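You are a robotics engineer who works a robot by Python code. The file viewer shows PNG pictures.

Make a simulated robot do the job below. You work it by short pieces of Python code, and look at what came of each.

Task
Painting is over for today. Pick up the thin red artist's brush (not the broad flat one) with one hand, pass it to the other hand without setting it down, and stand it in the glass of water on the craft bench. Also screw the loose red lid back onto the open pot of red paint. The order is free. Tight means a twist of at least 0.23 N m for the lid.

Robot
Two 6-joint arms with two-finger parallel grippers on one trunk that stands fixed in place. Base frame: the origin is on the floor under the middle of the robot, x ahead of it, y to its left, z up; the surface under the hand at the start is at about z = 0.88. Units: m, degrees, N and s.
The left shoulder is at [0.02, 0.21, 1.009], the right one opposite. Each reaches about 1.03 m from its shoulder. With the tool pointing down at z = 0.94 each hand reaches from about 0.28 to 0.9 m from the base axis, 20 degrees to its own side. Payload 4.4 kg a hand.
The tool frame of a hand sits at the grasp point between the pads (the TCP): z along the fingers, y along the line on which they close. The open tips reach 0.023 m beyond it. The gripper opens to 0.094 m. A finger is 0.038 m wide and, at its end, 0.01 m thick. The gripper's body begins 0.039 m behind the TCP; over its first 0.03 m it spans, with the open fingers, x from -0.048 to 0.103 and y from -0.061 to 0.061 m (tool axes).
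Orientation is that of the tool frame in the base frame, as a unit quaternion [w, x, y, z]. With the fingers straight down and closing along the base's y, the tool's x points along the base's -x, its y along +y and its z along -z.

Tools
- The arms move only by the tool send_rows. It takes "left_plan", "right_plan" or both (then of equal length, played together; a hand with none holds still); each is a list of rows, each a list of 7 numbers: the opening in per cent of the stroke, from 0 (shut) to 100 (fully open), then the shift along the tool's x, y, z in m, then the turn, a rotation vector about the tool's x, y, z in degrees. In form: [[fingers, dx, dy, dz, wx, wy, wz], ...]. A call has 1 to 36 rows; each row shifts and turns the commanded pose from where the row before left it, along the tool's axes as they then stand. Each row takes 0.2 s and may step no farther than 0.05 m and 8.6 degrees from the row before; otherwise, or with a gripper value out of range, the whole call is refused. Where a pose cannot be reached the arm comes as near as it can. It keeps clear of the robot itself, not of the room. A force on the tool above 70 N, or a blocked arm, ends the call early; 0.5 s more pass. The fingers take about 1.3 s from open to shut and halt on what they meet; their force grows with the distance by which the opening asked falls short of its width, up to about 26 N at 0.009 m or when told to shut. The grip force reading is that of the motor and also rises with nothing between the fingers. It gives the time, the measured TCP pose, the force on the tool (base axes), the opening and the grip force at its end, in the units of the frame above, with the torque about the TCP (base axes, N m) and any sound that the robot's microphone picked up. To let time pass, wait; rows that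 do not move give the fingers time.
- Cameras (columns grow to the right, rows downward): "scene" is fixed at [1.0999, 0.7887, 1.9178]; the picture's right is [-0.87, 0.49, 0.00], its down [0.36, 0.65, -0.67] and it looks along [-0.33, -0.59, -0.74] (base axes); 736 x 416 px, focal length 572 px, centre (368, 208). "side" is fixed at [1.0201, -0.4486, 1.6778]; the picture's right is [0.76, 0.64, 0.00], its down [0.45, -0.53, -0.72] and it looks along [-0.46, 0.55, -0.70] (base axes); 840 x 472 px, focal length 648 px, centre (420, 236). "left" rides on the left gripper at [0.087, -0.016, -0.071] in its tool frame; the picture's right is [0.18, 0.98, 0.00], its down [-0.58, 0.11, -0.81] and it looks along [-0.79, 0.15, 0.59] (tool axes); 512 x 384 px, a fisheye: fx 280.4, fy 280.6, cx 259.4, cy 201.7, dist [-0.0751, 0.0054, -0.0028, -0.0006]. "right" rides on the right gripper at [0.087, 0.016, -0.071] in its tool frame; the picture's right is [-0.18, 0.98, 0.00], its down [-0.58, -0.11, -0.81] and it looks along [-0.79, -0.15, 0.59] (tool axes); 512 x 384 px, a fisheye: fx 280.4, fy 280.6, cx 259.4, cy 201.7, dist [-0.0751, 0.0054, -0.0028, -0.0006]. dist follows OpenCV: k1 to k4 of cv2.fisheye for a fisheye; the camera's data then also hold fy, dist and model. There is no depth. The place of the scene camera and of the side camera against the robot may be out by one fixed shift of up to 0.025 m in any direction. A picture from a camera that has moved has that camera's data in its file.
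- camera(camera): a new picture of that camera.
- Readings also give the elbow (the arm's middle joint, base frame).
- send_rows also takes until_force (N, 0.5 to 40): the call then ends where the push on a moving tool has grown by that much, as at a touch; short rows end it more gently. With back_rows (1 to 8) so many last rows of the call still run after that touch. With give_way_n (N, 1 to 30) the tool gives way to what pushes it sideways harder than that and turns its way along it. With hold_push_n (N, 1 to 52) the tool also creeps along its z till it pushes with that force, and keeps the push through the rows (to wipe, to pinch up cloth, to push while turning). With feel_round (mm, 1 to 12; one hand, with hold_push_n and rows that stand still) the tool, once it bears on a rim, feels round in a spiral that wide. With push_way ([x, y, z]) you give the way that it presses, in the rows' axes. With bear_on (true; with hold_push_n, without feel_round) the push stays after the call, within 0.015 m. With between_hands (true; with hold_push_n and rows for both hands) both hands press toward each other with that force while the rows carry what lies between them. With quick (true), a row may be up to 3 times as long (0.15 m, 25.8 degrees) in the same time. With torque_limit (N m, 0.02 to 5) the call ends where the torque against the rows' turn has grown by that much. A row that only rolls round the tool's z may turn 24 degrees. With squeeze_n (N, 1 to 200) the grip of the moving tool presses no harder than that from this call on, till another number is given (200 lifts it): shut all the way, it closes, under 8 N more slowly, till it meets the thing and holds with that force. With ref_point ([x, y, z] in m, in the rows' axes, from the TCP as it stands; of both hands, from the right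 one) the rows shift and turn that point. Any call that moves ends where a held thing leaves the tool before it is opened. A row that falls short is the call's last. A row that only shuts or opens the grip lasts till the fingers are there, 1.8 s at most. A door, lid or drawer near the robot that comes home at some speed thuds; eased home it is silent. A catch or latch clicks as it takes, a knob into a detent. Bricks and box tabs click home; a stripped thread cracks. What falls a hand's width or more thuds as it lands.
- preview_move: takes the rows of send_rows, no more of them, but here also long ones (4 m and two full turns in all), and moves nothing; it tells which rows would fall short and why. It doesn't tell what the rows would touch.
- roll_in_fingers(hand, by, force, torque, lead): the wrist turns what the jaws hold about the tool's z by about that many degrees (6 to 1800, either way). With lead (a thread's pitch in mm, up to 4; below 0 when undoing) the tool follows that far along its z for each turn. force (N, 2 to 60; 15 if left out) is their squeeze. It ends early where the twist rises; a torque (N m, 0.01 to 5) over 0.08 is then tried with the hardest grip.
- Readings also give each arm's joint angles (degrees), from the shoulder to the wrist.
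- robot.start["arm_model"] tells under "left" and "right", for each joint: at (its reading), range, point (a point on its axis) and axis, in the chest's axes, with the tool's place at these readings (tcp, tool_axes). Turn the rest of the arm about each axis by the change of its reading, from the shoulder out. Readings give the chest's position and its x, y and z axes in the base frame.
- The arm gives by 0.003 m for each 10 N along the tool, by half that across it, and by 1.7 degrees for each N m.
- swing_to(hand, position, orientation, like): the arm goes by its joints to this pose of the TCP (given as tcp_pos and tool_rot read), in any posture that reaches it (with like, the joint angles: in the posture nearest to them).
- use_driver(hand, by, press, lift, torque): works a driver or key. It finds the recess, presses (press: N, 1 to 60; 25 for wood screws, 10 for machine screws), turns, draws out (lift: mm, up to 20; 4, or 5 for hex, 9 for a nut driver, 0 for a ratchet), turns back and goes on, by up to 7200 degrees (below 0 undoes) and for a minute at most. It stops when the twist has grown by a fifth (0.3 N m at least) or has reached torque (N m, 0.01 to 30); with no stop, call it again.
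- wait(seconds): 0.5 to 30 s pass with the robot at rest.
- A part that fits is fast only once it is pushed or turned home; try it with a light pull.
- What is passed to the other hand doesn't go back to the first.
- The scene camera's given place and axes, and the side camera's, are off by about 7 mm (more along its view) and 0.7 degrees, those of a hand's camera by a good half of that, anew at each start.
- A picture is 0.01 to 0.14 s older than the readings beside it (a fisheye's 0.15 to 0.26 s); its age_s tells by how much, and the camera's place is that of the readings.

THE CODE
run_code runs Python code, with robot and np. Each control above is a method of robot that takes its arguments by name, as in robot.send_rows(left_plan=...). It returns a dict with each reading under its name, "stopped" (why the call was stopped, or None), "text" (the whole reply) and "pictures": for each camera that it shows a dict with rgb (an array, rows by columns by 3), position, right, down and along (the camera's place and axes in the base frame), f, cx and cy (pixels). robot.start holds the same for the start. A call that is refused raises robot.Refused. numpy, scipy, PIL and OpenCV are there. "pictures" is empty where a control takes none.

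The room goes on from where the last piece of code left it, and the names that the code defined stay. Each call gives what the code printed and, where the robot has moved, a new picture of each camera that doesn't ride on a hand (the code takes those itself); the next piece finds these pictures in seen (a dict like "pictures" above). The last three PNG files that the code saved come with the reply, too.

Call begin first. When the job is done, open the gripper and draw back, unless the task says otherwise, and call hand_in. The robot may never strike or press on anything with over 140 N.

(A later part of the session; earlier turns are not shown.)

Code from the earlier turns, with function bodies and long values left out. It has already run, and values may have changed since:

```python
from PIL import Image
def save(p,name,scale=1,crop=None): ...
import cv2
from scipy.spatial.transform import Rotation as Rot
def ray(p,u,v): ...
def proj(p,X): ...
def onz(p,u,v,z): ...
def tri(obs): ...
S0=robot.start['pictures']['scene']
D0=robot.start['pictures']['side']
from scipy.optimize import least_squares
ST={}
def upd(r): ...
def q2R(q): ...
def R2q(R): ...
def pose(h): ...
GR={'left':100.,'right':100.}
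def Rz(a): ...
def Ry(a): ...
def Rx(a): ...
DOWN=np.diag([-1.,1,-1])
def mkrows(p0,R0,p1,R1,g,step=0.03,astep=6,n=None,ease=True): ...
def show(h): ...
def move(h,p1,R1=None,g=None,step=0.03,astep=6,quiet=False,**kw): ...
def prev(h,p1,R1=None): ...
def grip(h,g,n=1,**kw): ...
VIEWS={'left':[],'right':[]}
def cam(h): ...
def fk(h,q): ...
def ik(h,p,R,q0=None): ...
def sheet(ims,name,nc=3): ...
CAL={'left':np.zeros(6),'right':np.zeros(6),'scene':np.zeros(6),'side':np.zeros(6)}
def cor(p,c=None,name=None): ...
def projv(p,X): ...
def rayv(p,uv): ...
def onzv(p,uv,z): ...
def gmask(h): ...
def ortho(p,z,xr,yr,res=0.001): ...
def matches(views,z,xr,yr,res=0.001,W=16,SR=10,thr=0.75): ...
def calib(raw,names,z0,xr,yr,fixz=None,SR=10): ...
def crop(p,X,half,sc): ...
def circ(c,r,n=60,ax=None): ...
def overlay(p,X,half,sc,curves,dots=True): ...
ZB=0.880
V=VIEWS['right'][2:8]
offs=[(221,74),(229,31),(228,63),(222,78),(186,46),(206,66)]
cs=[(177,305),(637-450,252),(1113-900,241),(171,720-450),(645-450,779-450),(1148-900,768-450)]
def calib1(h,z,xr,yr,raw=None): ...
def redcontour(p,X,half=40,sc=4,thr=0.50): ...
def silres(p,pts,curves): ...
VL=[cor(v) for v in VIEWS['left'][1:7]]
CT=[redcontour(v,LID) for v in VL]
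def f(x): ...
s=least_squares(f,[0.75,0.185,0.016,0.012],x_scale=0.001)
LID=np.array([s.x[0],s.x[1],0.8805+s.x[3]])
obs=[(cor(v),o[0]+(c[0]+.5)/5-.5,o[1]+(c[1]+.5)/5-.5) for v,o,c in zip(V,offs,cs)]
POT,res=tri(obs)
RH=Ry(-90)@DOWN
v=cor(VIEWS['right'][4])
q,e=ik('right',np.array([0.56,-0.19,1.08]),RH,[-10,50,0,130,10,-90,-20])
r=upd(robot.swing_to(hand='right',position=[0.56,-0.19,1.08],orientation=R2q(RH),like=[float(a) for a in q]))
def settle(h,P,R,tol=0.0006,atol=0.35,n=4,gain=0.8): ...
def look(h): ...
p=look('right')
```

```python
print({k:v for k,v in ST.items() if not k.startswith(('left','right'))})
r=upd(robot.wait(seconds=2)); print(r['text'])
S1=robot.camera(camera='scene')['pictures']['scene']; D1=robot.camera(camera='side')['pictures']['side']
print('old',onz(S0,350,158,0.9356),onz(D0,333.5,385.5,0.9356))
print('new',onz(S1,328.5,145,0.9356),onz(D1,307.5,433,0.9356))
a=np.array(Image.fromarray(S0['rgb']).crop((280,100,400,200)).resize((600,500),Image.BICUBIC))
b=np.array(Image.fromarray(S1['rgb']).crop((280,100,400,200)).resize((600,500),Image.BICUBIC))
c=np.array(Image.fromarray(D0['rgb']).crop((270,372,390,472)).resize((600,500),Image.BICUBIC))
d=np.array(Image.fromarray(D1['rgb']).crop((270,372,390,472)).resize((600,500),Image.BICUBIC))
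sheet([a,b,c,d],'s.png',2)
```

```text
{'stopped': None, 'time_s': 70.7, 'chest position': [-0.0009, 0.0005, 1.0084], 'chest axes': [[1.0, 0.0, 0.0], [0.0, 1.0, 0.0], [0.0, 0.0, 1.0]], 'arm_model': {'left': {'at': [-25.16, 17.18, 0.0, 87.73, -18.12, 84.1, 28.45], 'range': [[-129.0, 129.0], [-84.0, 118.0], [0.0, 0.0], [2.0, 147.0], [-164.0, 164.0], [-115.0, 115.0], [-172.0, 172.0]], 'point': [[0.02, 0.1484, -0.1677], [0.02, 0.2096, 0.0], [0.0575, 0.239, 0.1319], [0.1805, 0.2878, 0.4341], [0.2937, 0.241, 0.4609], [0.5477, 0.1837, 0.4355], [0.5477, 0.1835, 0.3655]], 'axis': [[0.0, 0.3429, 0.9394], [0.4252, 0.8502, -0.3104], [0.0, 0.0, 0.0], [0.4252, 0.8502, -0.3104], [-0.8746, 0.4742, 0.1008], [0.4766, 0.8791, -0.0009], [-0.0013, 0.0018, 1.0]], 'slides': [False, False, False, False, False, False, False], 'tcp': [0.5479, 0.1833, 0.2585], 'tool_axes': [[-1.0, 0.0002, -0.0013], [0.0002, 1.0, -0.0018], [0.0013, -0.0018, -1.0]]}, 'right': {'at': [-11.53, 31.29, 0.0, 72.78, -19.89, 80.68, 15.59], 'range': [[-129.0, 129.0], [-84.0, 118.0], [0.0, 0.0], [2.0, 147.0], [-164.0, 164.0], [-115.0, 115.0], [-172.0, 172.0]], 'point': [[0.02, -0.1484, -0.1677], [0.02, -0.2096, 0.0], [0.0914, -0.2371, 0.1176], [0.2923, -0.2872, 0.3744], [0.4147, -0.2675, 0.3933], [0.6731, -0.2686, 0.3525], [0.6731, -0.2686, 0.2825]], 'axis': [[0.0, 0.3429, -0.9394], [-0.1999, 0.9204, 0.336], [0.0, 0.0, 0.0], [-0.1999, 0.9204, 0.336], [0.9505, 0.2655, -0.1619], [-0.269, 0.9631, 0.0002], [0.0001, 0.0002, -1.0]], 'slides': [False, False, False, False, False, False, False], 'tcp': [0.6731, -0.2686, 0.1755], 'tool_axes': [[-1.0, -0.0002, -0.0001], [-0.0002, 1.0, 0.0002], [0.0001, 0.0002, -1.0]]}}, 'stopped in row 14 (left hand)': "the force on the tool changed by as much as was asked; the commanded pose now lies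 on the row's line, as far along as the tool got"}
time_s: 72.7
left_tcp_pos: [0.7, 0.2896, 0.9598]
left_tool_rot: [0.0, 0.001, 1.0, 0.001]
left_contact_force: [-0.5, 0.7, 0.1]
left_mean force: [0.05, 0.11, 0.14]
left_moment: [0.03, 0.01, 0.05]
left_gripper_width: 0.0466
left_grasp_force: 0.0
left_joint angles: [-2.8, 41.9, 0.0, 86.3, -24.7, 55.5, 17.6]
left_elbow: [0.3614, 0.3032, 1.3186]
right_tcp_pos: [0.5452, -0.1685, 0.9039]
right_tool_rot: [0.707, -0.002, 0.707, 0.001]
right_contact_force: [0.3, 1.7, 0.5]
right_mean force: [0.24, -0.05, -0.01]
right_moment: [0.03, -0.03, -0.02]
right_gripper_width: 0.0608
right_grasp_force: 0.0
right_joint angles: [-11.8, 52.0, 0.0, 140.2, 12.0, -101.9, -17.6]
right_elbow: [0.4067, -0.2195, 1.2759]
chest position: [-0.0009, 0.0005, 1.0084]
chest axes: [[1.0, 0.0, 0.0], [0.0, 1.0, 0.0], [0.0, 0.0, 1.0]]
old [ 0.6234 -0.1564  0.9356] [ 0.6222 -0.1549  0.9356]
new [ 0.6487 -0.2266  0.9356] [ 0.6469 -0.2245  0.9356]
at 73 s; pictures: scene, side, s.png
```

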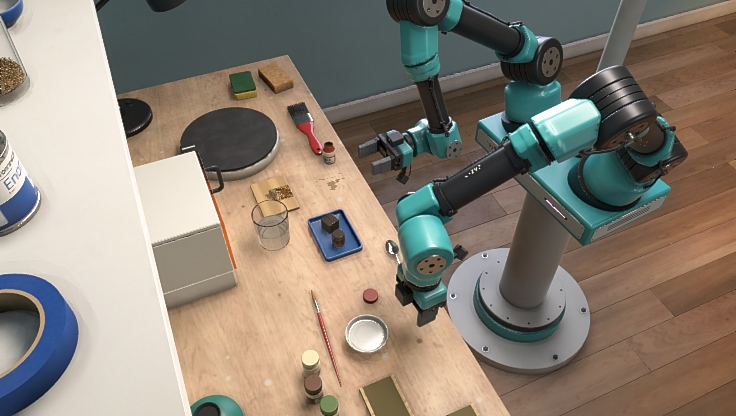

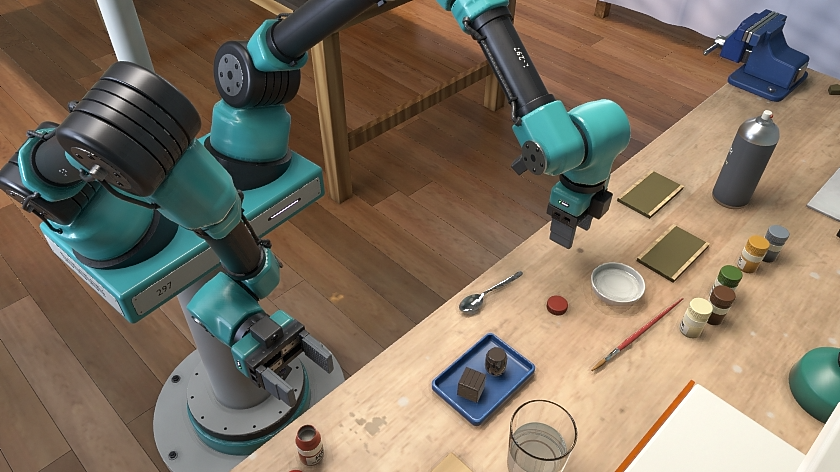

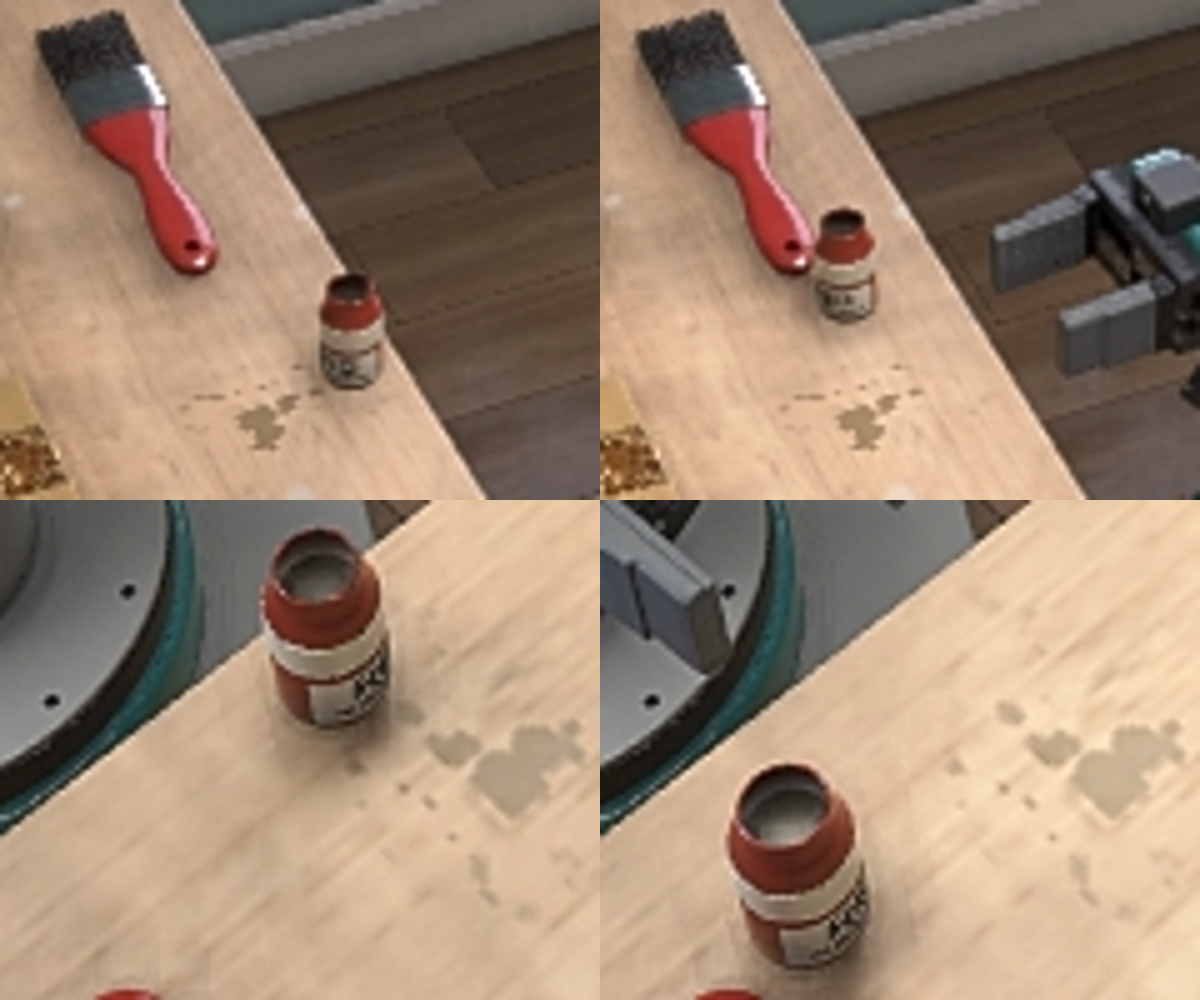

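```python
POT0=POT.copy(); POT=POT0+[0.025,-0.070,0]
def toolray(p,u,v):
    o,d=ray(cor(p),u,v); return p['tR'].T@(o-p['tp']),p['tR'].T@d
def toolplane(p,u,v,ax,val):
    o,d=toolray(p,u,v); return o+d*(val-o[ax])/d[ax]
print('rail front edge',toolplane(p,256,233,2,-0.039),toolplane(p,108,244,2,-0.039),toolplane(p,396,218,2,-0.039))
print('finger tip corners',toolplane(p,182,134,1,-0.0304),toolplane(p,205.5,183,1,-0.0304),toolplane(p,315,112,1,0.0304))
print('knuckle',toolplane(p,158,222,1,-0.0304),toolplane(p,346,199,1,0.0304))
print('rail back edge',toolplane(p,256,301,0,0.022))
move('right',[0.545,-0.238,0.904],RH,step=0.015,until_force=8)
settle('right',[0.545,-0.238,0.904],RH)
p=look('right'); save(p,'r.png',2)
def potcurves(P): return [circ(P,0.012,30),circ([P[0],P[1],ZB],0.016,30),circ([P[0],P[1],ZB+0.043],0.016,30)]
Image.fromarray(overlay(cor(p),POT-[0,0,0.02],60,6,potcurves(POT))).save('s.png')
```

```text
rail front edge [ 0.0242  0.0053 -0.039 ] [ 0.0234 -0.052  -0.039 ] [ 0.0235  0.0486 -0.039 ]
finger tip corners [ 0.0223 -0.0304  0.0173] [-0.013  -0.0304  0.0164] [0.023  0.0304 0.0173]
knuckle [ 0.023  -0.0304 -0.0308] [ 0.0406  0.0304 -0.0419]
rail back edge [ 0.022   0.005  -0.0594]
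right p [ 0.546  -0.2378  0.9041] z [ 1.      0.0028 -0.    ] y [-0.0028  1.     -0.0028] F [0.2, 0.3, -0.6] M [0.02, 0.01, 0.01] w 0.0608 g 0.1 J [-1.2, 47.9, 0.0, 142.4, 1.2, -100.3, -19.9]
right p [ 0.5459 -0.2399  0.9053] z [ 1.      0.0014 -0.    ] y [-0.0014  1.     -0.0014] F [0.1, -0.9, -0.6] M [0.01, -0.03, 0.01] w 0.0608 g 0.0 J [-1.1, 47.7, 0.0, 142.4, 1.1, -100.1, -19.9]
at 78 s; pictures: scene, side, r.png, s.png
```

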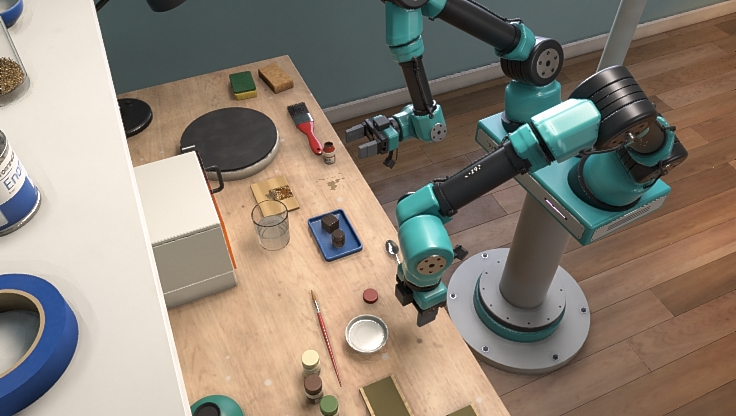

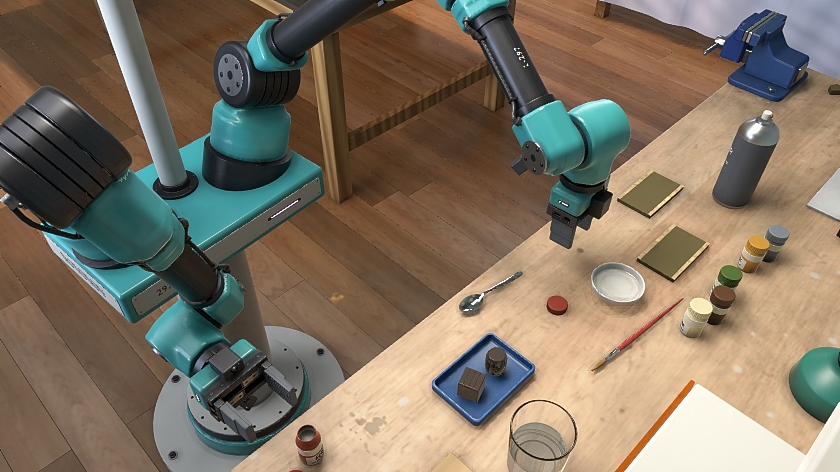

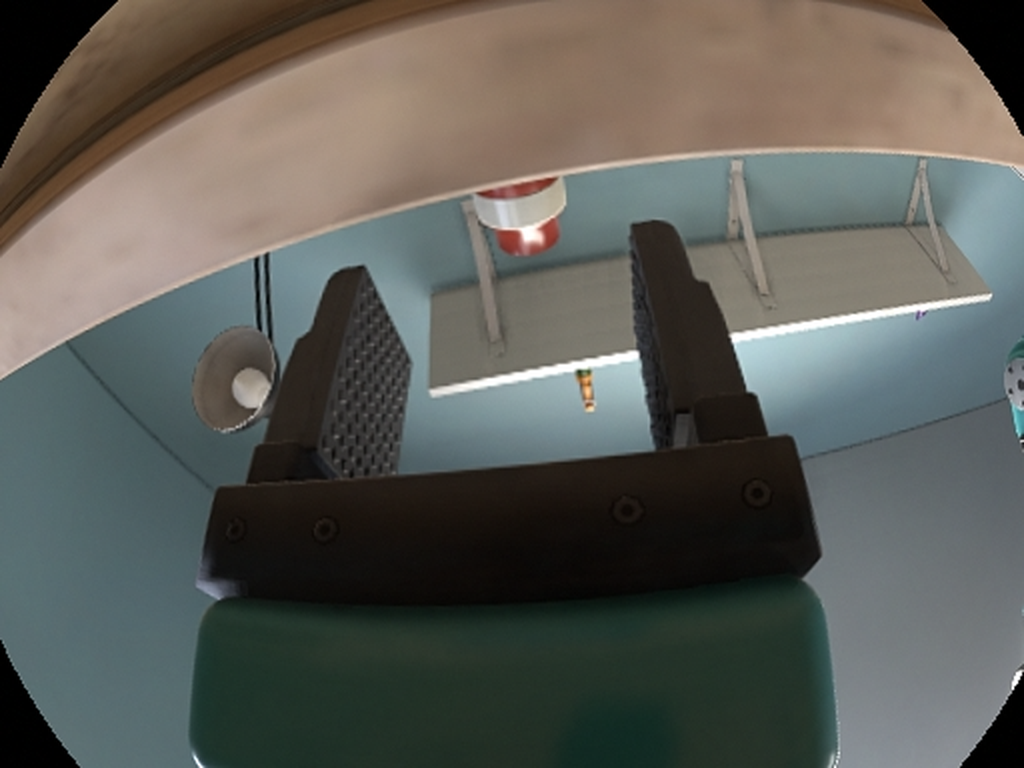

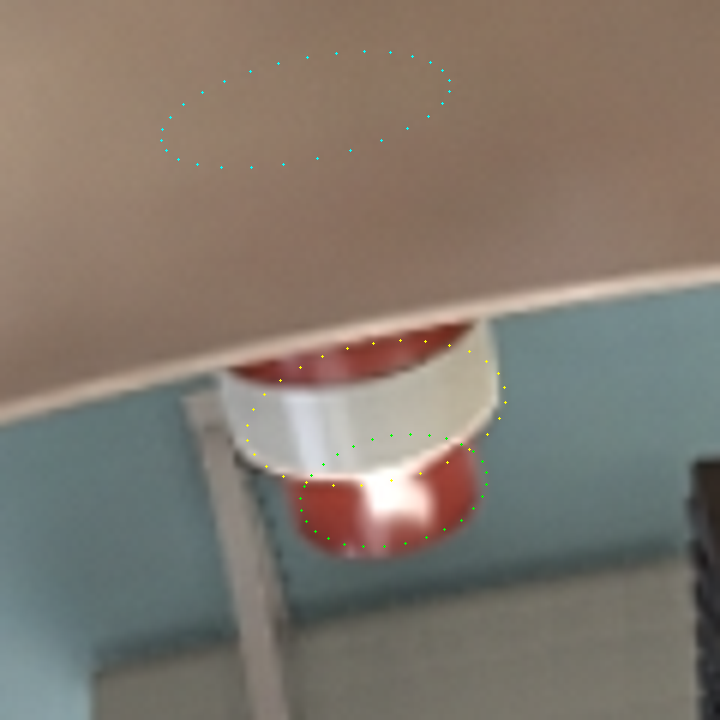

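```python
POT=POT+[-0.001,-0.001,0]
move('right',[0.585,POT[1],0.911],RH,step=0.015,until_force=5)
r=move('right',[0.625,POT[1],0.911],RH,step=0.005,until_force=4)
p=look('right'); save(p,'r.png',2)
Image.fromarray(overlay(cor(p),POT-[0,0,0.02],90,4,potcurves(POT))).save('s.png')
```

```text
right p [ 0.5839 -0.2374  0.9103] z [1. 0. 0.] y [0. 1. 0.] F [-0.5, 0.1, 0.1] M [-0.01, -0.01, 0.04] w 0.0608 g 0.0 J [-1.5, 46.9, 0.0, 136.7, 1.4, -93.6, -20.0]
right p [ 0.6263 -0.2387  0.9119] z [1.     0.0028 0.    ] y [-0.0028  1.      0.    ] F [-1.3, 0.3, 0.7] M [-0.02, 0.0, -0.02] w 0.0608 g 0.1 J [-1.2, 47.3, 0.0, 130.2, 1.1, -87.5, -20.2]
at 82 s; pictures: scene, side, r.png, s.png
```

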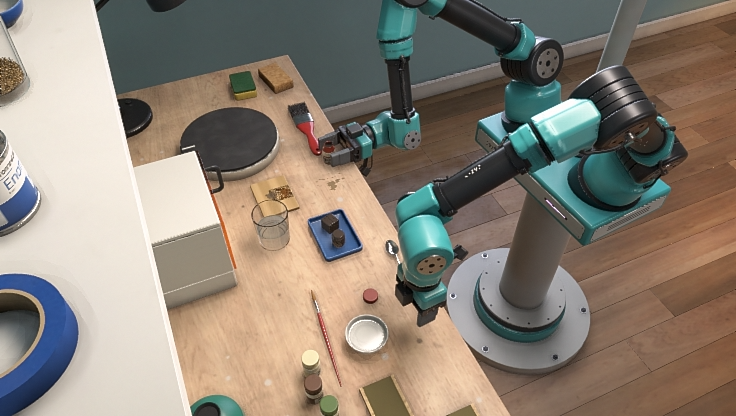

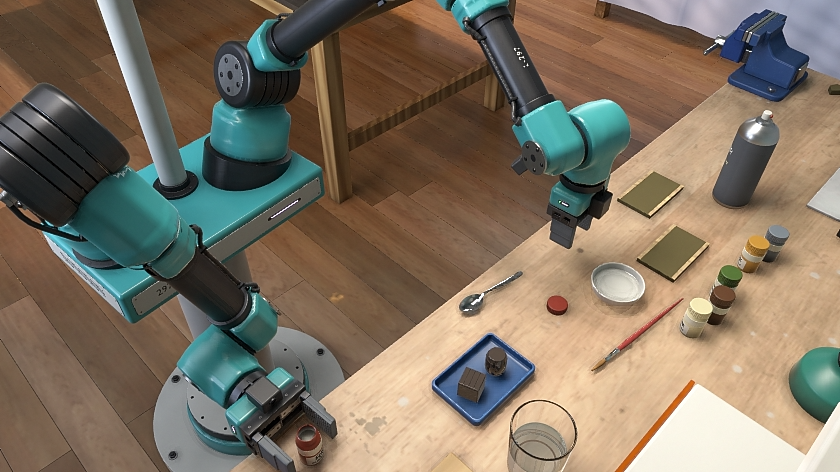

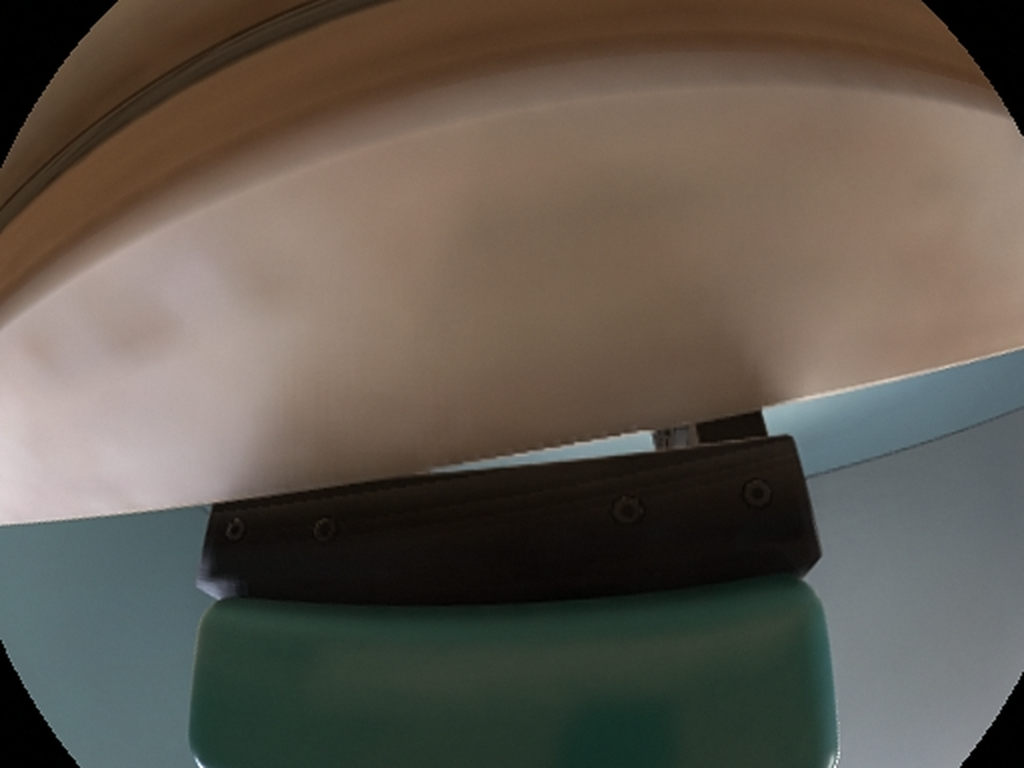

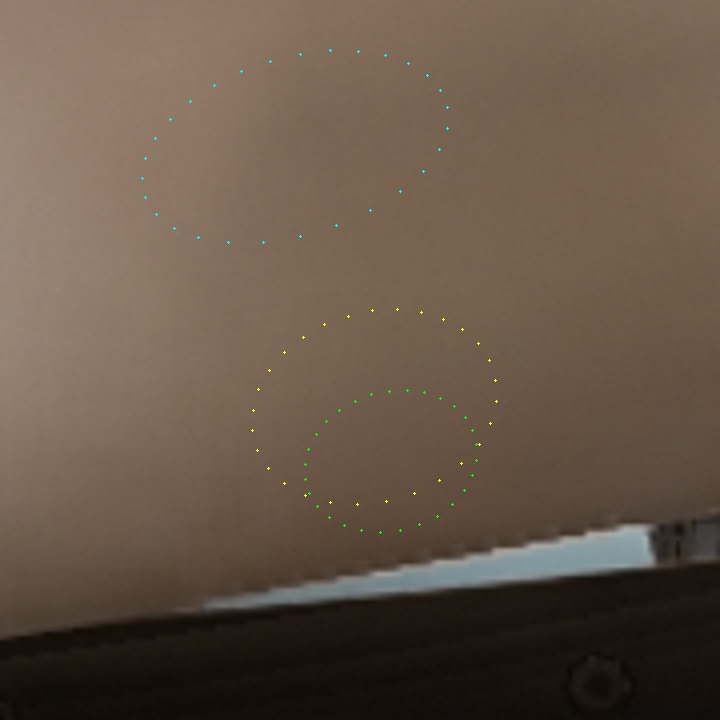

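```python
def fixed():
    return robot.camera(camera='scene')['pictures']['scene'],robot.camera(camera='side')['pictures']['side']
def zoom2(boxS,boxD,name='s.png',size=(660,600)):
    S,D=fixed()
    a=np.array(Image.fromarray(S['rgb']).crop(boxS).resize(size,Image.BICUBIC)); b=np.array(Image.fromarray(D['rgb']).crop(boxD).resize(size,Image.BICUBIC))
    sheet([a,b],name,2); return S,D
grip('right',44,n=2)
zoom2((300,115,388,195),(245,372,355,472));
```

```text
right p [ 0.6263 -0.2387  0.9119] z [1.     0.0014 0.0071] y [-0.0014  1.      0.0071] F [0.0, -0.6, 0.3] M [0.01, 0.0, -0.01] w 0.0409 g 0.0 J [-1.2, 47.4, 0.0, 130.2, 1.0, -87.8, -19.8]
at 83 s; pictures: scene, side, s.png
```

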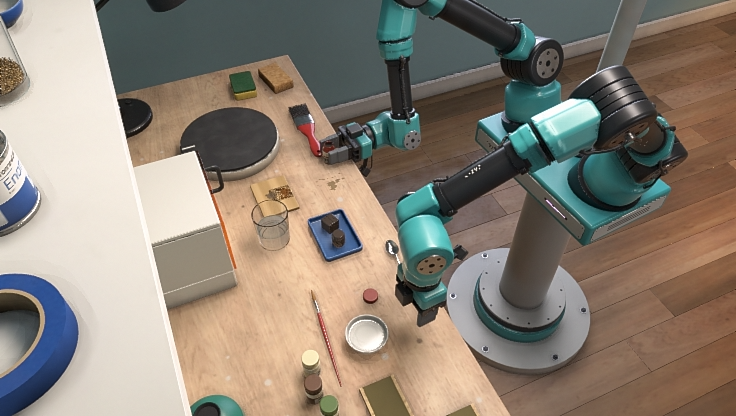

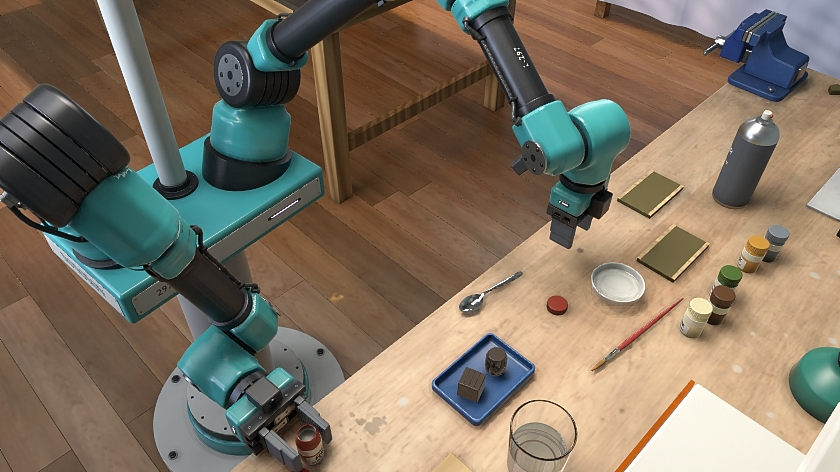

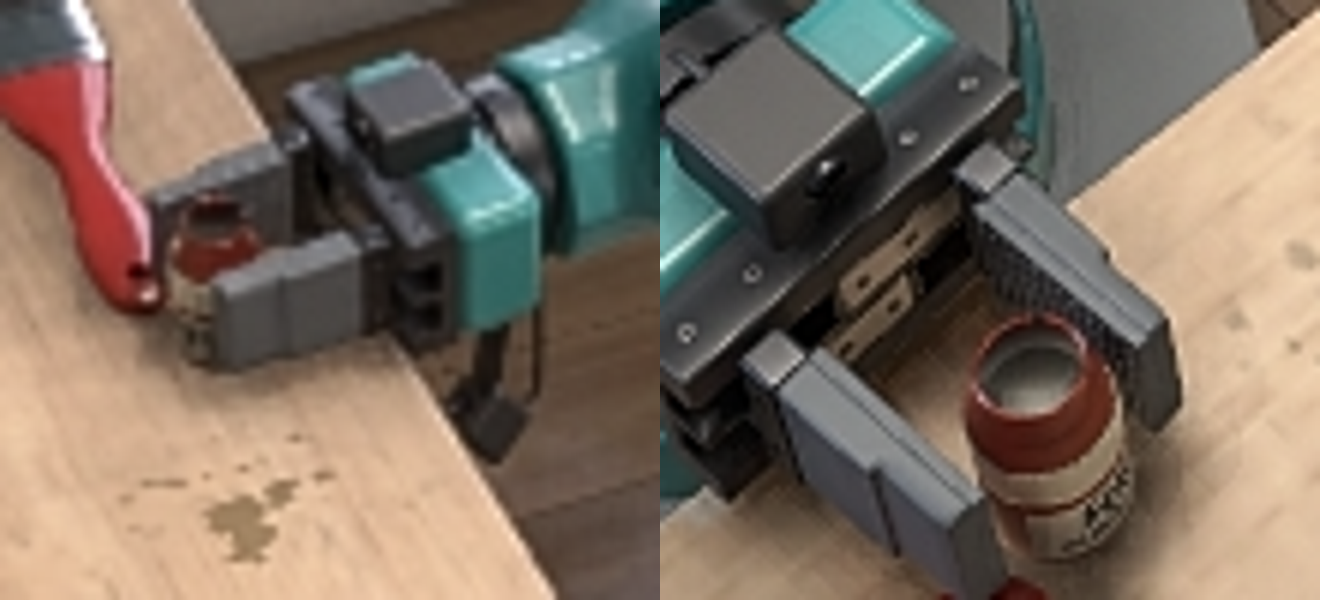

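```python
r=grip('right',0,n=3,squeeze_n=15)
assert 0.026<ST['right_gripper_width']<0.036
p0,R0=pose('right')
move('right',p0+[0,0,0.005],RH,step=0.003)
move('right',[0.608,-0.203,p0[2]+0.005],RH,step=0.006)
r=upd(robot.send_rows(right_plan=[[0,0.001,0,0,0,0,0]]*9,until_force=2.5)); print(r['stopped']); show('right')
zoom2((305,120,393,200),(255,362,365,462));
```

```text
right p [ 0.6263 -0.2387  0.9118] z [1.     0.0028 0.0057] y [-0.0028  1.      0.0056] F [0.7, -0.1, 0.1] M [-0.02, 0.0, 0.0] w 0.0311 g 15.5 J [-1.2, 47.4, 0.0, 130.2, 1.0, -87.8, -19.8]
right p [ 0.6266 -0.2384  0.9172] z [ 1.      0.     -0.0085] y [0.     1.     0.0028] F [-0.5, 0.0, -0.9] M [0.01, 0.03, 0.0] w 0.0311 g 15.3 J [-1.5, 46.5, 0.0, 130.3, 1.6, -86.4, -20.0]
right p [ 0.6074 -0.2033  0.9147] z [ 1.      0.0014 -0.    ] y [-0.0014  1.     -0.0014] F [0.3, -0.1, -1.1] M [-0.02, 0.02, 0.03] w 0.0311 g 15.2 J [-6.2, 48.1, 0.0, 132.6, 6.1, -90.6, -20.1]
stopped in row 7 (right hand): the force on the tool changed by as much as was asked; the commanded pose now lies on the row's line, as far along as the tool got
right p [ 0.607  -0.2039  0.9116] z [ 1.     -0.0014  0.    ] y [ 0.0014  1.     -0.0014] F [-0.3, -0.2, 0.9] M [-0.02, -0.04, -0.01] w 0.0311 g 15.5 J [-6.0, 48.8, 0.0, 132.4, 5.9, -91.2, -20.1]
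at 89 s; pictures: scene, side, s.png
```

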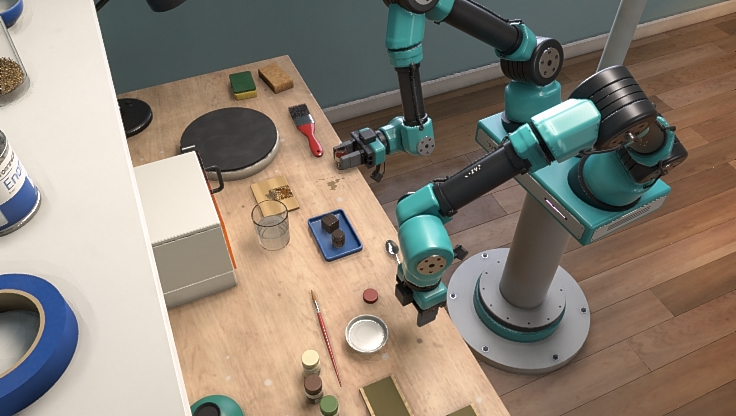

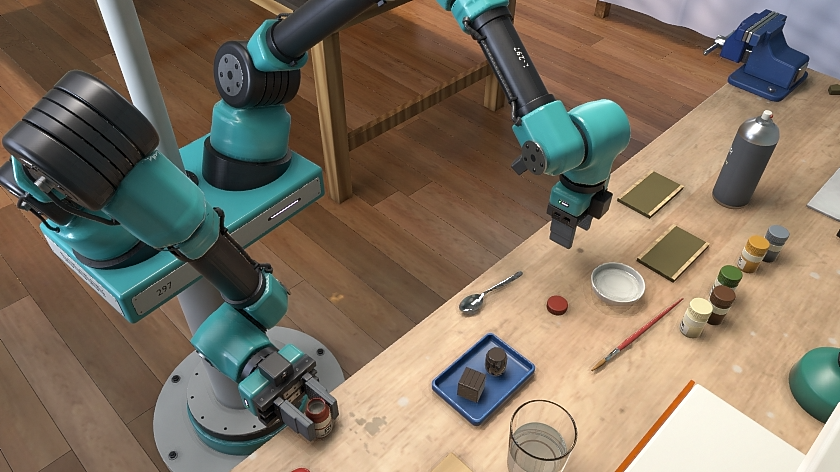

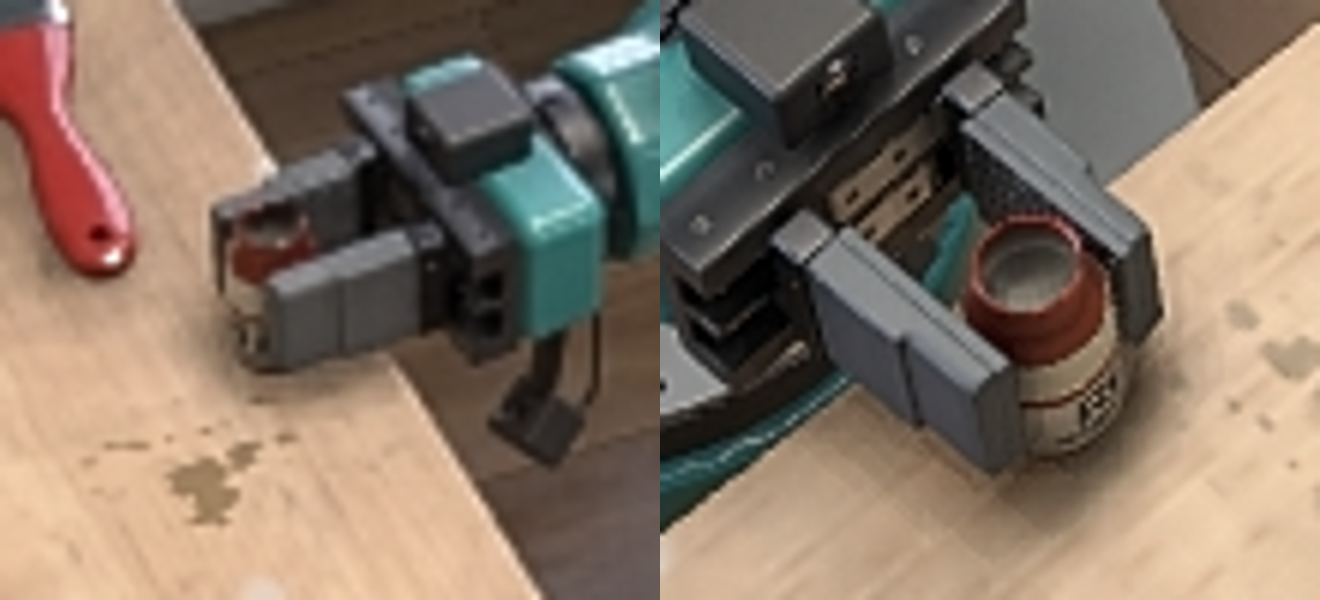

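```python
grip('right',48,n=2)
move('right',[0.607,-0.2039,0.9025],RH,step=0.003,until_force=4)
settle('right',[0.607,-0.2039,0.902],RH,gain=0.5,tol=0.0009)
r=grip('right',0,n=3,squeeze_n=15)
r=grip('right',0,n=3,squeeze_n=200)
zoom2((305,120,393,200),(255,362,365,462));
```

```text
right p [ 0.607  -0.2039  0.9116] z [1. 0. 0.] y [ 0.      1.     -0.0028] F [0.5, 0.4, 0.1] M [0.03, -0.01, -0.03] w 0.0454 g 0.1 J [-6.0, 48.8, 0.0, 132.5, 5.9, -91.2, -20.1]
right p [ 0.6075 -0.2045  0.9016] z [ 1.      0.0014 -0.    ] y [-0.0014  1.     -0.0014] F [0.4, 0.0, -0.2] M [-0.03, -0.02, 0.0] w 0.0454 g 0.1 J [-5.4, 50.0, 0.0, 132.1, 5.4, -92.1, -20.0]
right p [ 0.6075 -0.2045  0.9016] z [ 1.      0.0014 -0.    ] y [-0.0014  1.     -0.0014] F [0.4, 0.0, -0.2] M [-0.03, -0.02, 0.0] w 0.0454 g 0.1 J [-5.4, 50.0, 0.0, 132.1, 5.4, -92.1, -20.0]
right p [ 0.6074 -0.2044  0.9016] z [ 1.      0.0014 -0.    ] y [-0.0014  1.     -0.0014] F [-0.5, 0.2, 1.2] M [0.03, 0.0, -0.04] w 0.031 g 15.6 J [-5.4, 50.0, 0.0, 132.1, 5.4, -92.1, -20.0]
right p [ 0.6074 -0.2044  0.9016] z [1. 0. 0.] y [0. 1. 0.] F [0.7, -0.6, 0.4] M [0.01, -0.05, 0.01] w 0.0312 g 25.2 J [-5.4, 50.0, 0.0, 132.1, 5.3, -92.1, -20.0]
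at 93 s; pictures: scene, side, s.png
```

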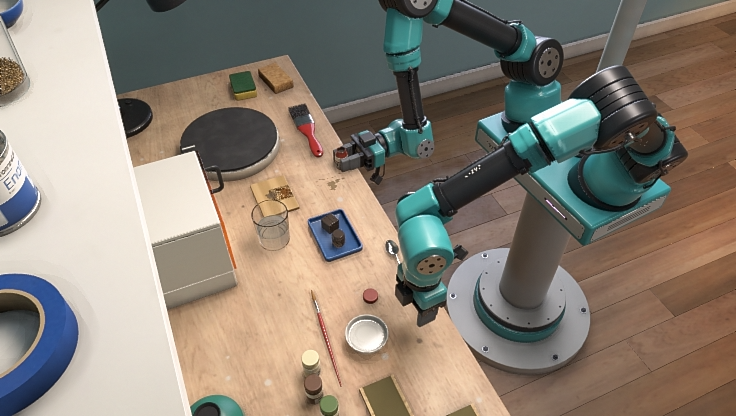

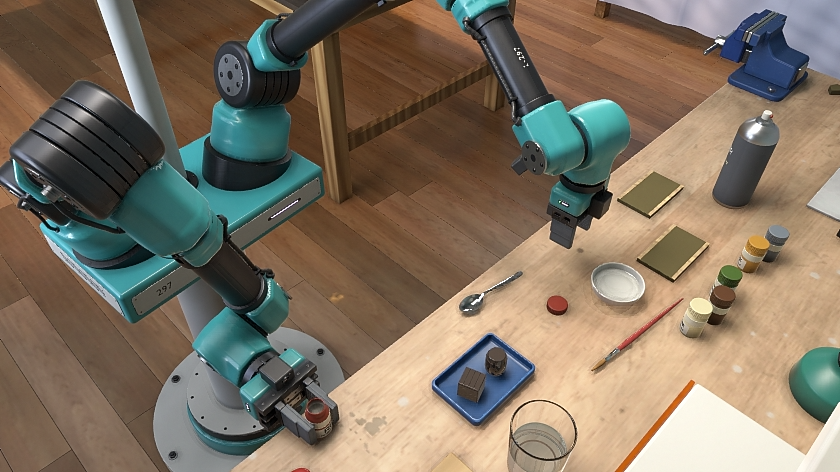

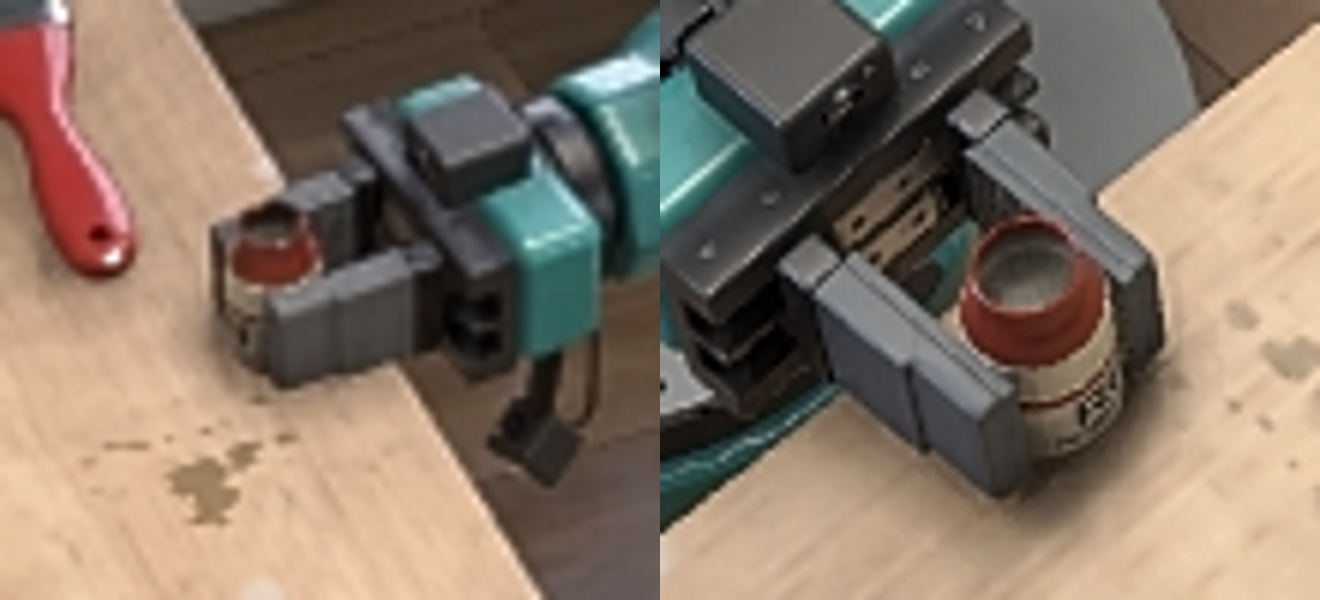

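```python
POT=np.array([0.618,-0.204,0.9356])
for yaw in (-60,0,60,90,110):
    print(yaw,ik('left',np.array([POT[0],POT[1],0.95]),Rz(yaw)@DOWN))
move('left',[LID[0],LID[1],0.96],DOWN,g=55,step=0.02)
move('left',[LID[0],LID[1],0.93],DOWN,step=0.015)
settle('left',[LID[0],LID[1],0.93],DOWN,gain=0.6)
p=look('left'); save(p,'l.png',2)
def fitlid(v,X0,z0=0.8805,half=55):
    c=redcontour(v,X0,half=half)
    t=least_squares(lambda x:silres(v,c,[circ([x[0],x[1],z0],x[2]),circ([x[0],x[1],z0+x[3]],x[2])]),[X0[0],X0[1],0.0155,0.0105],x_scale=0.001); return t.x,np.std(t.fun)
print(fitlid(cor(p),LID))
Image.fromarray(overlay(cor(p),LID,70,5,[circ(LID,0.0155,30),circ([LID[0],LID[1],0.8805],0.0155,30)])).save('s.png')
```

```text
-60 (array([-40.9,  61.2,   0. ,  74.2, -17.6,  59.3,  -8.1]), 0.0)
0 (array([-40.9,  61.2,   0. ,  74.2, -17.6,  59.3,  51.9]), 0.0)
60 (array([-40.9,  61.2,   0. ,  74.2, -17.6,  59.3, 111.9]), 0.0)
90 (array([-40.9,  61.2,   0. ,  74.2, -17.6,  59.3, 141.9]), 0.0)
110 (array([-40.9,  61.2,   0. ,  74.2, -17.5,  59.3, 161.9]), 0.0)
left p [0.7478 0.1824 0.9599] z [ 0.     0.004 -1.   ] y [0.002 1.    0.004] F [-0.8, -0.8, -0.3] M [0.02, 0.0, -0.02] w 0.0518 g 0.1 J [-10.6, 50.4, 0.0, 74.6, -22.9, 61.0, 22.8]
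left p [0.749  0.1829 0.9296] z [ 0.     0.002 -1.   ] y [0.002 1.    0.002] F [-0.3, -0.2, 0.5] M [0.02, -0.01, -0.01] w 0.0518 g 0.0 J [-9.7, 52.0, 0.0, 76.0, -23.7, 57.9, 23.3]
left p [0.749  0.1829 0.9296] z [ 0.     0.002 -1.   ] y [0.002 1.    0.002] F [-0.3, -0.2, 0.5] M [0.02, -0.01, -0.01] w 0.0518 g 0.0 J [-9.7, 52.0, 0.0, 76.0, -23.7, 57.9, 23.3]
(array([0.7476, 0.1837, 0.0155, 0.0101]), np.float64(0.20201234913781674))
at 96 s; pictures: scene, side, l.png, s.png
```

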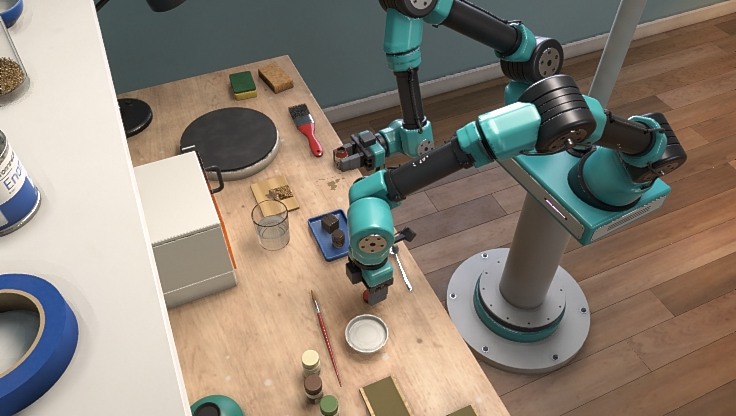

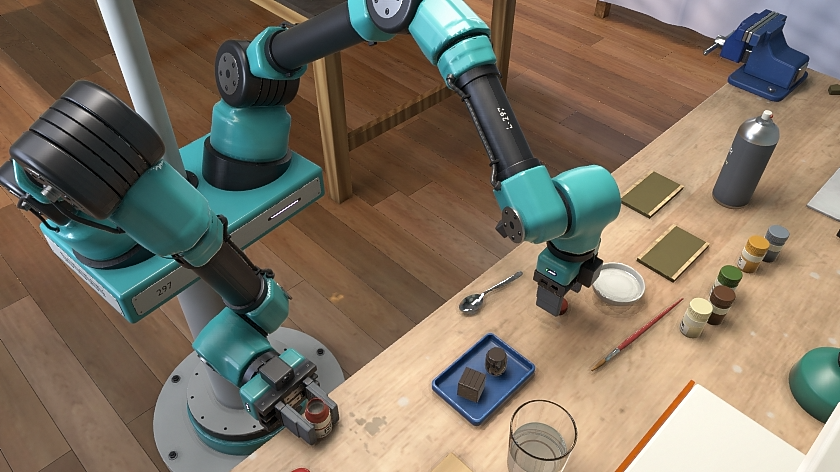

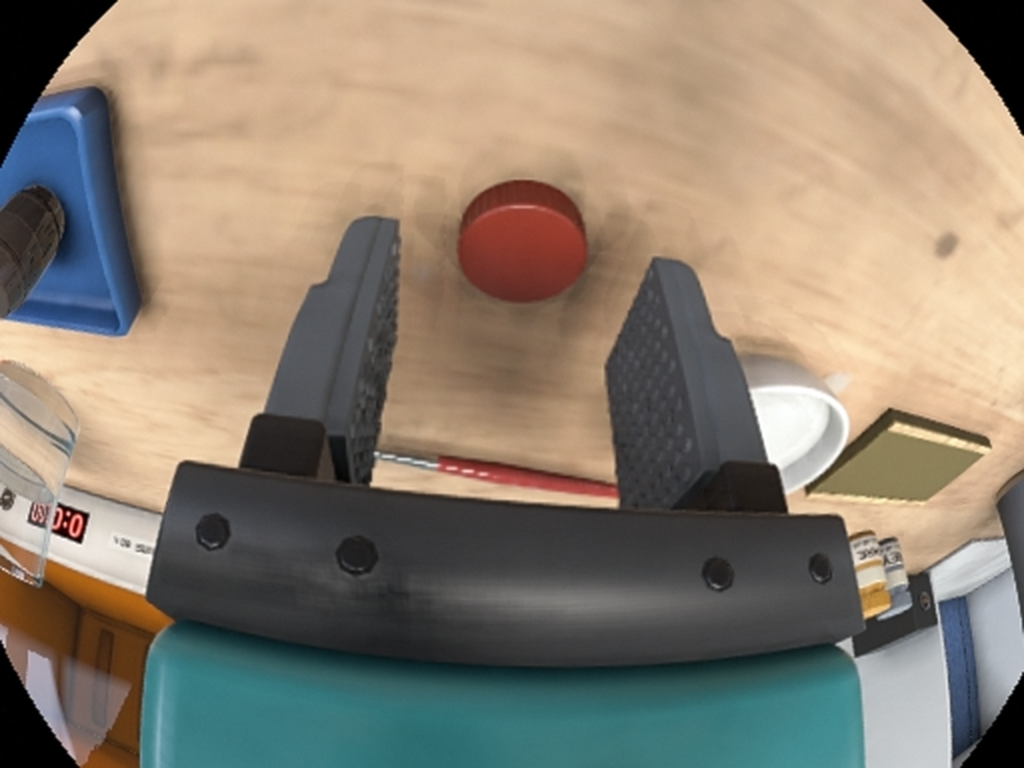

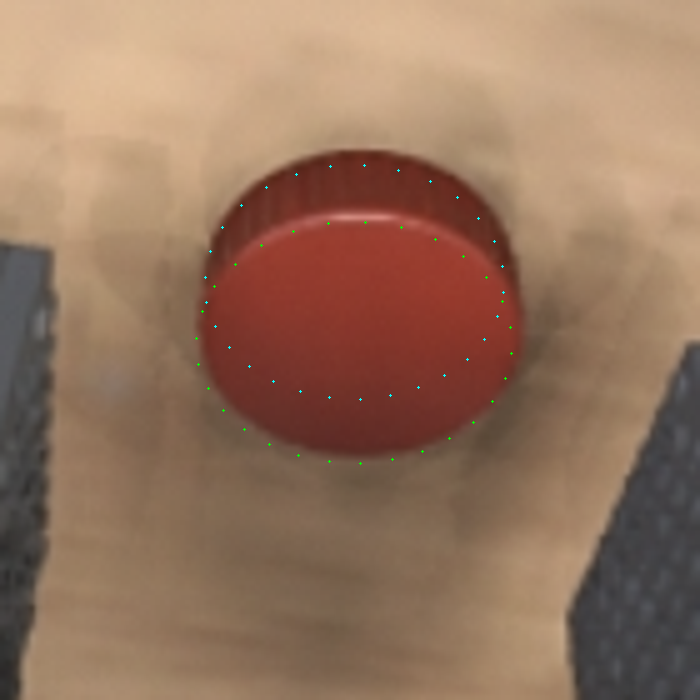

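```python
def roll(h,a,stepd=15,**kw):
    n=int(np.ceil(abs(a)/stepd)); return upd(robot.send_rows(**{h+'_plan':[[float(GR[h]),0,0,0,0,0,a/n]]*n+[[float(GR[h]),0,0,0,0,0,0]]*2},**kw))
SP=[p]
for a in (70,70,-210,-70,140):
    roll('left',a); SP.append(look('left')); show('left')
rows=[]
for v in SP:
    x,sd=fitlid(cor(v),LID); t=v['tR'].T@(np.array([x[0],x[1],0.885])-v['tp']); print(x,round(sd,2),'tool',t,'yaw',round(np.degrees(np.arctan2(-v['tR'][0,1],v['tR'][1,1]))))
    rows.append((x[:2],v['tR'][:2,:2]))
A=np.vstack([np.c_[np.eye(2),R] for x,R in rows]); b=np.concatenate([x for x,R in rows])
sol=np.linalg.lstsq(A,b,rcond=None)[0]; print('lid',sol[:2],'bias in tool',sol[2:],'res',A@sol-b)
```

```text
left p [0.7506 0.1848 0.9287] z [-0.0046 -0.0066 -1.    ] y [ 0.9385  0.3453 -0.0066] F [-0.7, -0.1, 0.2] M [0.0, -0.01, 0.01] w 0.0518 g 0.0 J [-9.5, 52.2, 0.0, 75.4, -23.0, 58.3, -47.0]
left p [0.7507 0.1832 0.9294] z [ 0.0007 -0.0019 -1.    ] y [ 0.6426 -0.7662  0.0019] F [0.5, 0.0, -0.1] M [0.02, 0.03, -0.02] w 0.0518 g 0.0 J [-9.6, 52.1, 0.0, 75.4, -23.3, 58.1, -116.9]
left p [0.7495 0.183  0.9283] z [ 0.0012 -0.0016 -1.    ] y [-0.9415  0.337  -0.0016] F [0.1, -0.3, 0.7] M [-0.03, 0.05, 0.0] w 0.0518 g 0.1 J [-9.6, 52.0, 0.0, 75.8, -23.4, 57.9, 93.5]
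left p [0.7496 0.1832 0.9285] z [ 0.0031 -0.0032 -1.    ] y [-0.6397 -0.7686  0.0005] F [-0.1, -0.2, 0.1] M [-0.02, -0.01, -0.03] w 0.0518 g 0.0 J [-9.6, 52.0, 0.0, 75.8, -23.4, 57.8, 163.4]
left p [0.749  0.1839 0.928 ] z [-0.    -0.004 -1.   ] y [ 0.002  1.    -0.004] F [0.6, -0.5, 0.5] M [0.02, 0.04, 0.01] w 0.0518 g 0.2 J [-9.6, 52.0, 0.0, 75.7, -23.4, 57.9, 23.0]
[0.7476 0.1837 0.0155 0.0101] 0.2 tool [0.0014 0.0007 0.0446] yaw 0
[0.7494 0.1849 0.0155 0.0106] 0.18 tool [ 0.0007 -0.0008  0.0437] yaw -70
[0.7478 0.1828 0.0168 0.001 ] 2.24 tool [-0.0024 -0.0017  0.0444] yaw -140
[0.7489 0.1838 0.0158 0.0103] 0.13 tool [-0.0006  0.0009  0.0433] yaw 70
[0.7509 0.184  0.0154 0.    ] 3.46 tool [ 0.0003 -0.0015  0.0435] yaw 140
[0.7492 0.183  0.0158 0.0102] 0.14 tool [-0.0002 -0.0008  0.043 ] yaw 0
lid [0.749  0.1837] bias in tool [ 0.0003 -0.0002] res [ 0.0011 -0.0002 -0.0007 -0.0009  0.0013  0.0013  0.0003 -0.0004 -0.0015
 -0.0003 -0.0005  0.0005]
at 106 s; pictures: scene, side
```

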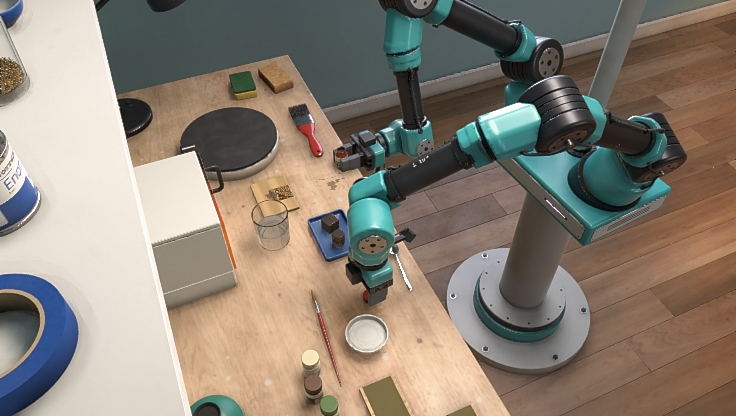

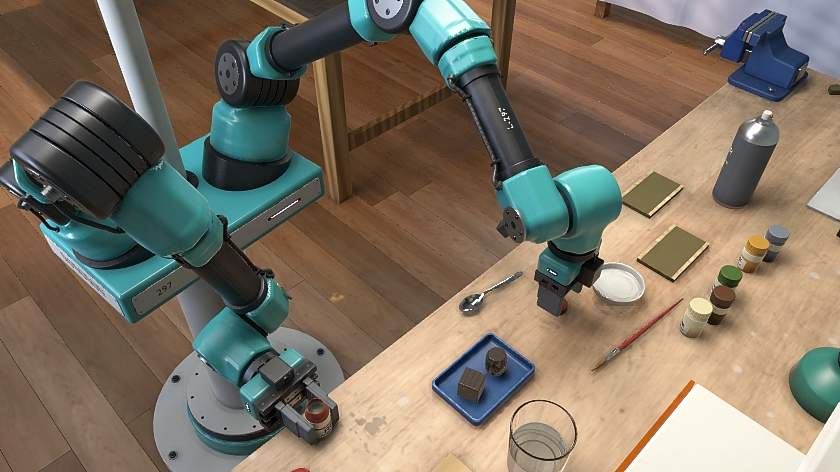

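```python
LID=np.array([0.749,0.1835,0.8907])
move('left',[LID[0],LID[1],0.912],DOWN,g=48,step=0.006)
move('left',[LID[0],LID[1],0.905],DOWN,step=0.002,until_force=4)
for i in range(3):
    p=look('left'); x,sd=fitlid(cor(p),LID); t=p['tR'].T@(np.array([x[0],x[1],0.885])-p['tp']); print(x,sd,t)
    if abs(t[0]-0.0003)<0.0006 and abs(p['tp'][2]-0.905)<0.0007: break
    e=np.array([x[0]+0.0003,x[1],0.905])-p['tp']
    upd(robot.send_rows(left_plan=[[GR['left']]+[float(a) for a in 0.7*p['tR'].T@e]+[0,0,0],[GR['left'],0,0,0,0,0,0]])); show('left')
save(p,'l.png',2)
```

```text
left p [0.7512 0.1839 0.9128] z [-0.    -0.004 -1.   ] y [ 0.002  1.    -0.004] F [-0.6, -0.1, 0.5] M [0.01, -0.01, 0.02] w 0.0449 g 0.0 J [-9.1, 53.1, 0.0, 76.2, -23.8, 56.4, 23.4]
left p [0.7496 0.1835 0.9039] z [-0.002  0.004 -1.   ] y [-0.006  1.     0.004] F [0.0, 0.4, -0.3] M [-0.04, -0.02, 0.02] w 0.0449 g 0.0 J [-9.1, 53.5, 0.0, 76.9, -24.6, 55.6, 24.6]
[0.7492 0.1838 0.0158 0.0097] 0.31337236362758414 [0.0004 0.0002 0.0189]
left p [0.7484 0.1833 0.9055] z [-0.002  0.004 -1.   ] y [-0.006  1.     0.004] F [0.6, -0.5, 0.5] M [-0.01, 0.01, 0.01] w 0.0449 g 0.2 J [-9.1, 53.4, 0.0, 76.9, -24.6, 55.7, 24.6]
[0.7497 0.1828 0.0157 0.0098] 0.33597512038581423 [-0.0013 -0.0006  0.0205]
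left p [0.7497 0.1809 0.9057] z [-0.002  0.004 -1.   ] y [-0.006  1.     0.004] F [0.8, 0.0, 0.2] M [0.01, -0.01, -0.01] w 0.0449 g 0.1 J [-9.2, 53.5, 0.0, 76.6, -24.5, 55.8, 24.6]
[0.7503 0.1841 0.016  0.0097] 0.322286044627126 [-0.0007  0.0031  0.0207]
left p [0.7495 0.1844 0.9041] z [-0.002  0.004 -1.   ] y [-0.006  1.     0.004] F [0.4, 0.6, -0.3] M [0.0, 0.03, -0.01] w 0.0449 g 0.0 J [-8.9, 53.6, 0.0, 76.6, -24.5, 55.8, 24.4]
at 111 s; pictures: scene, side, l.png
```

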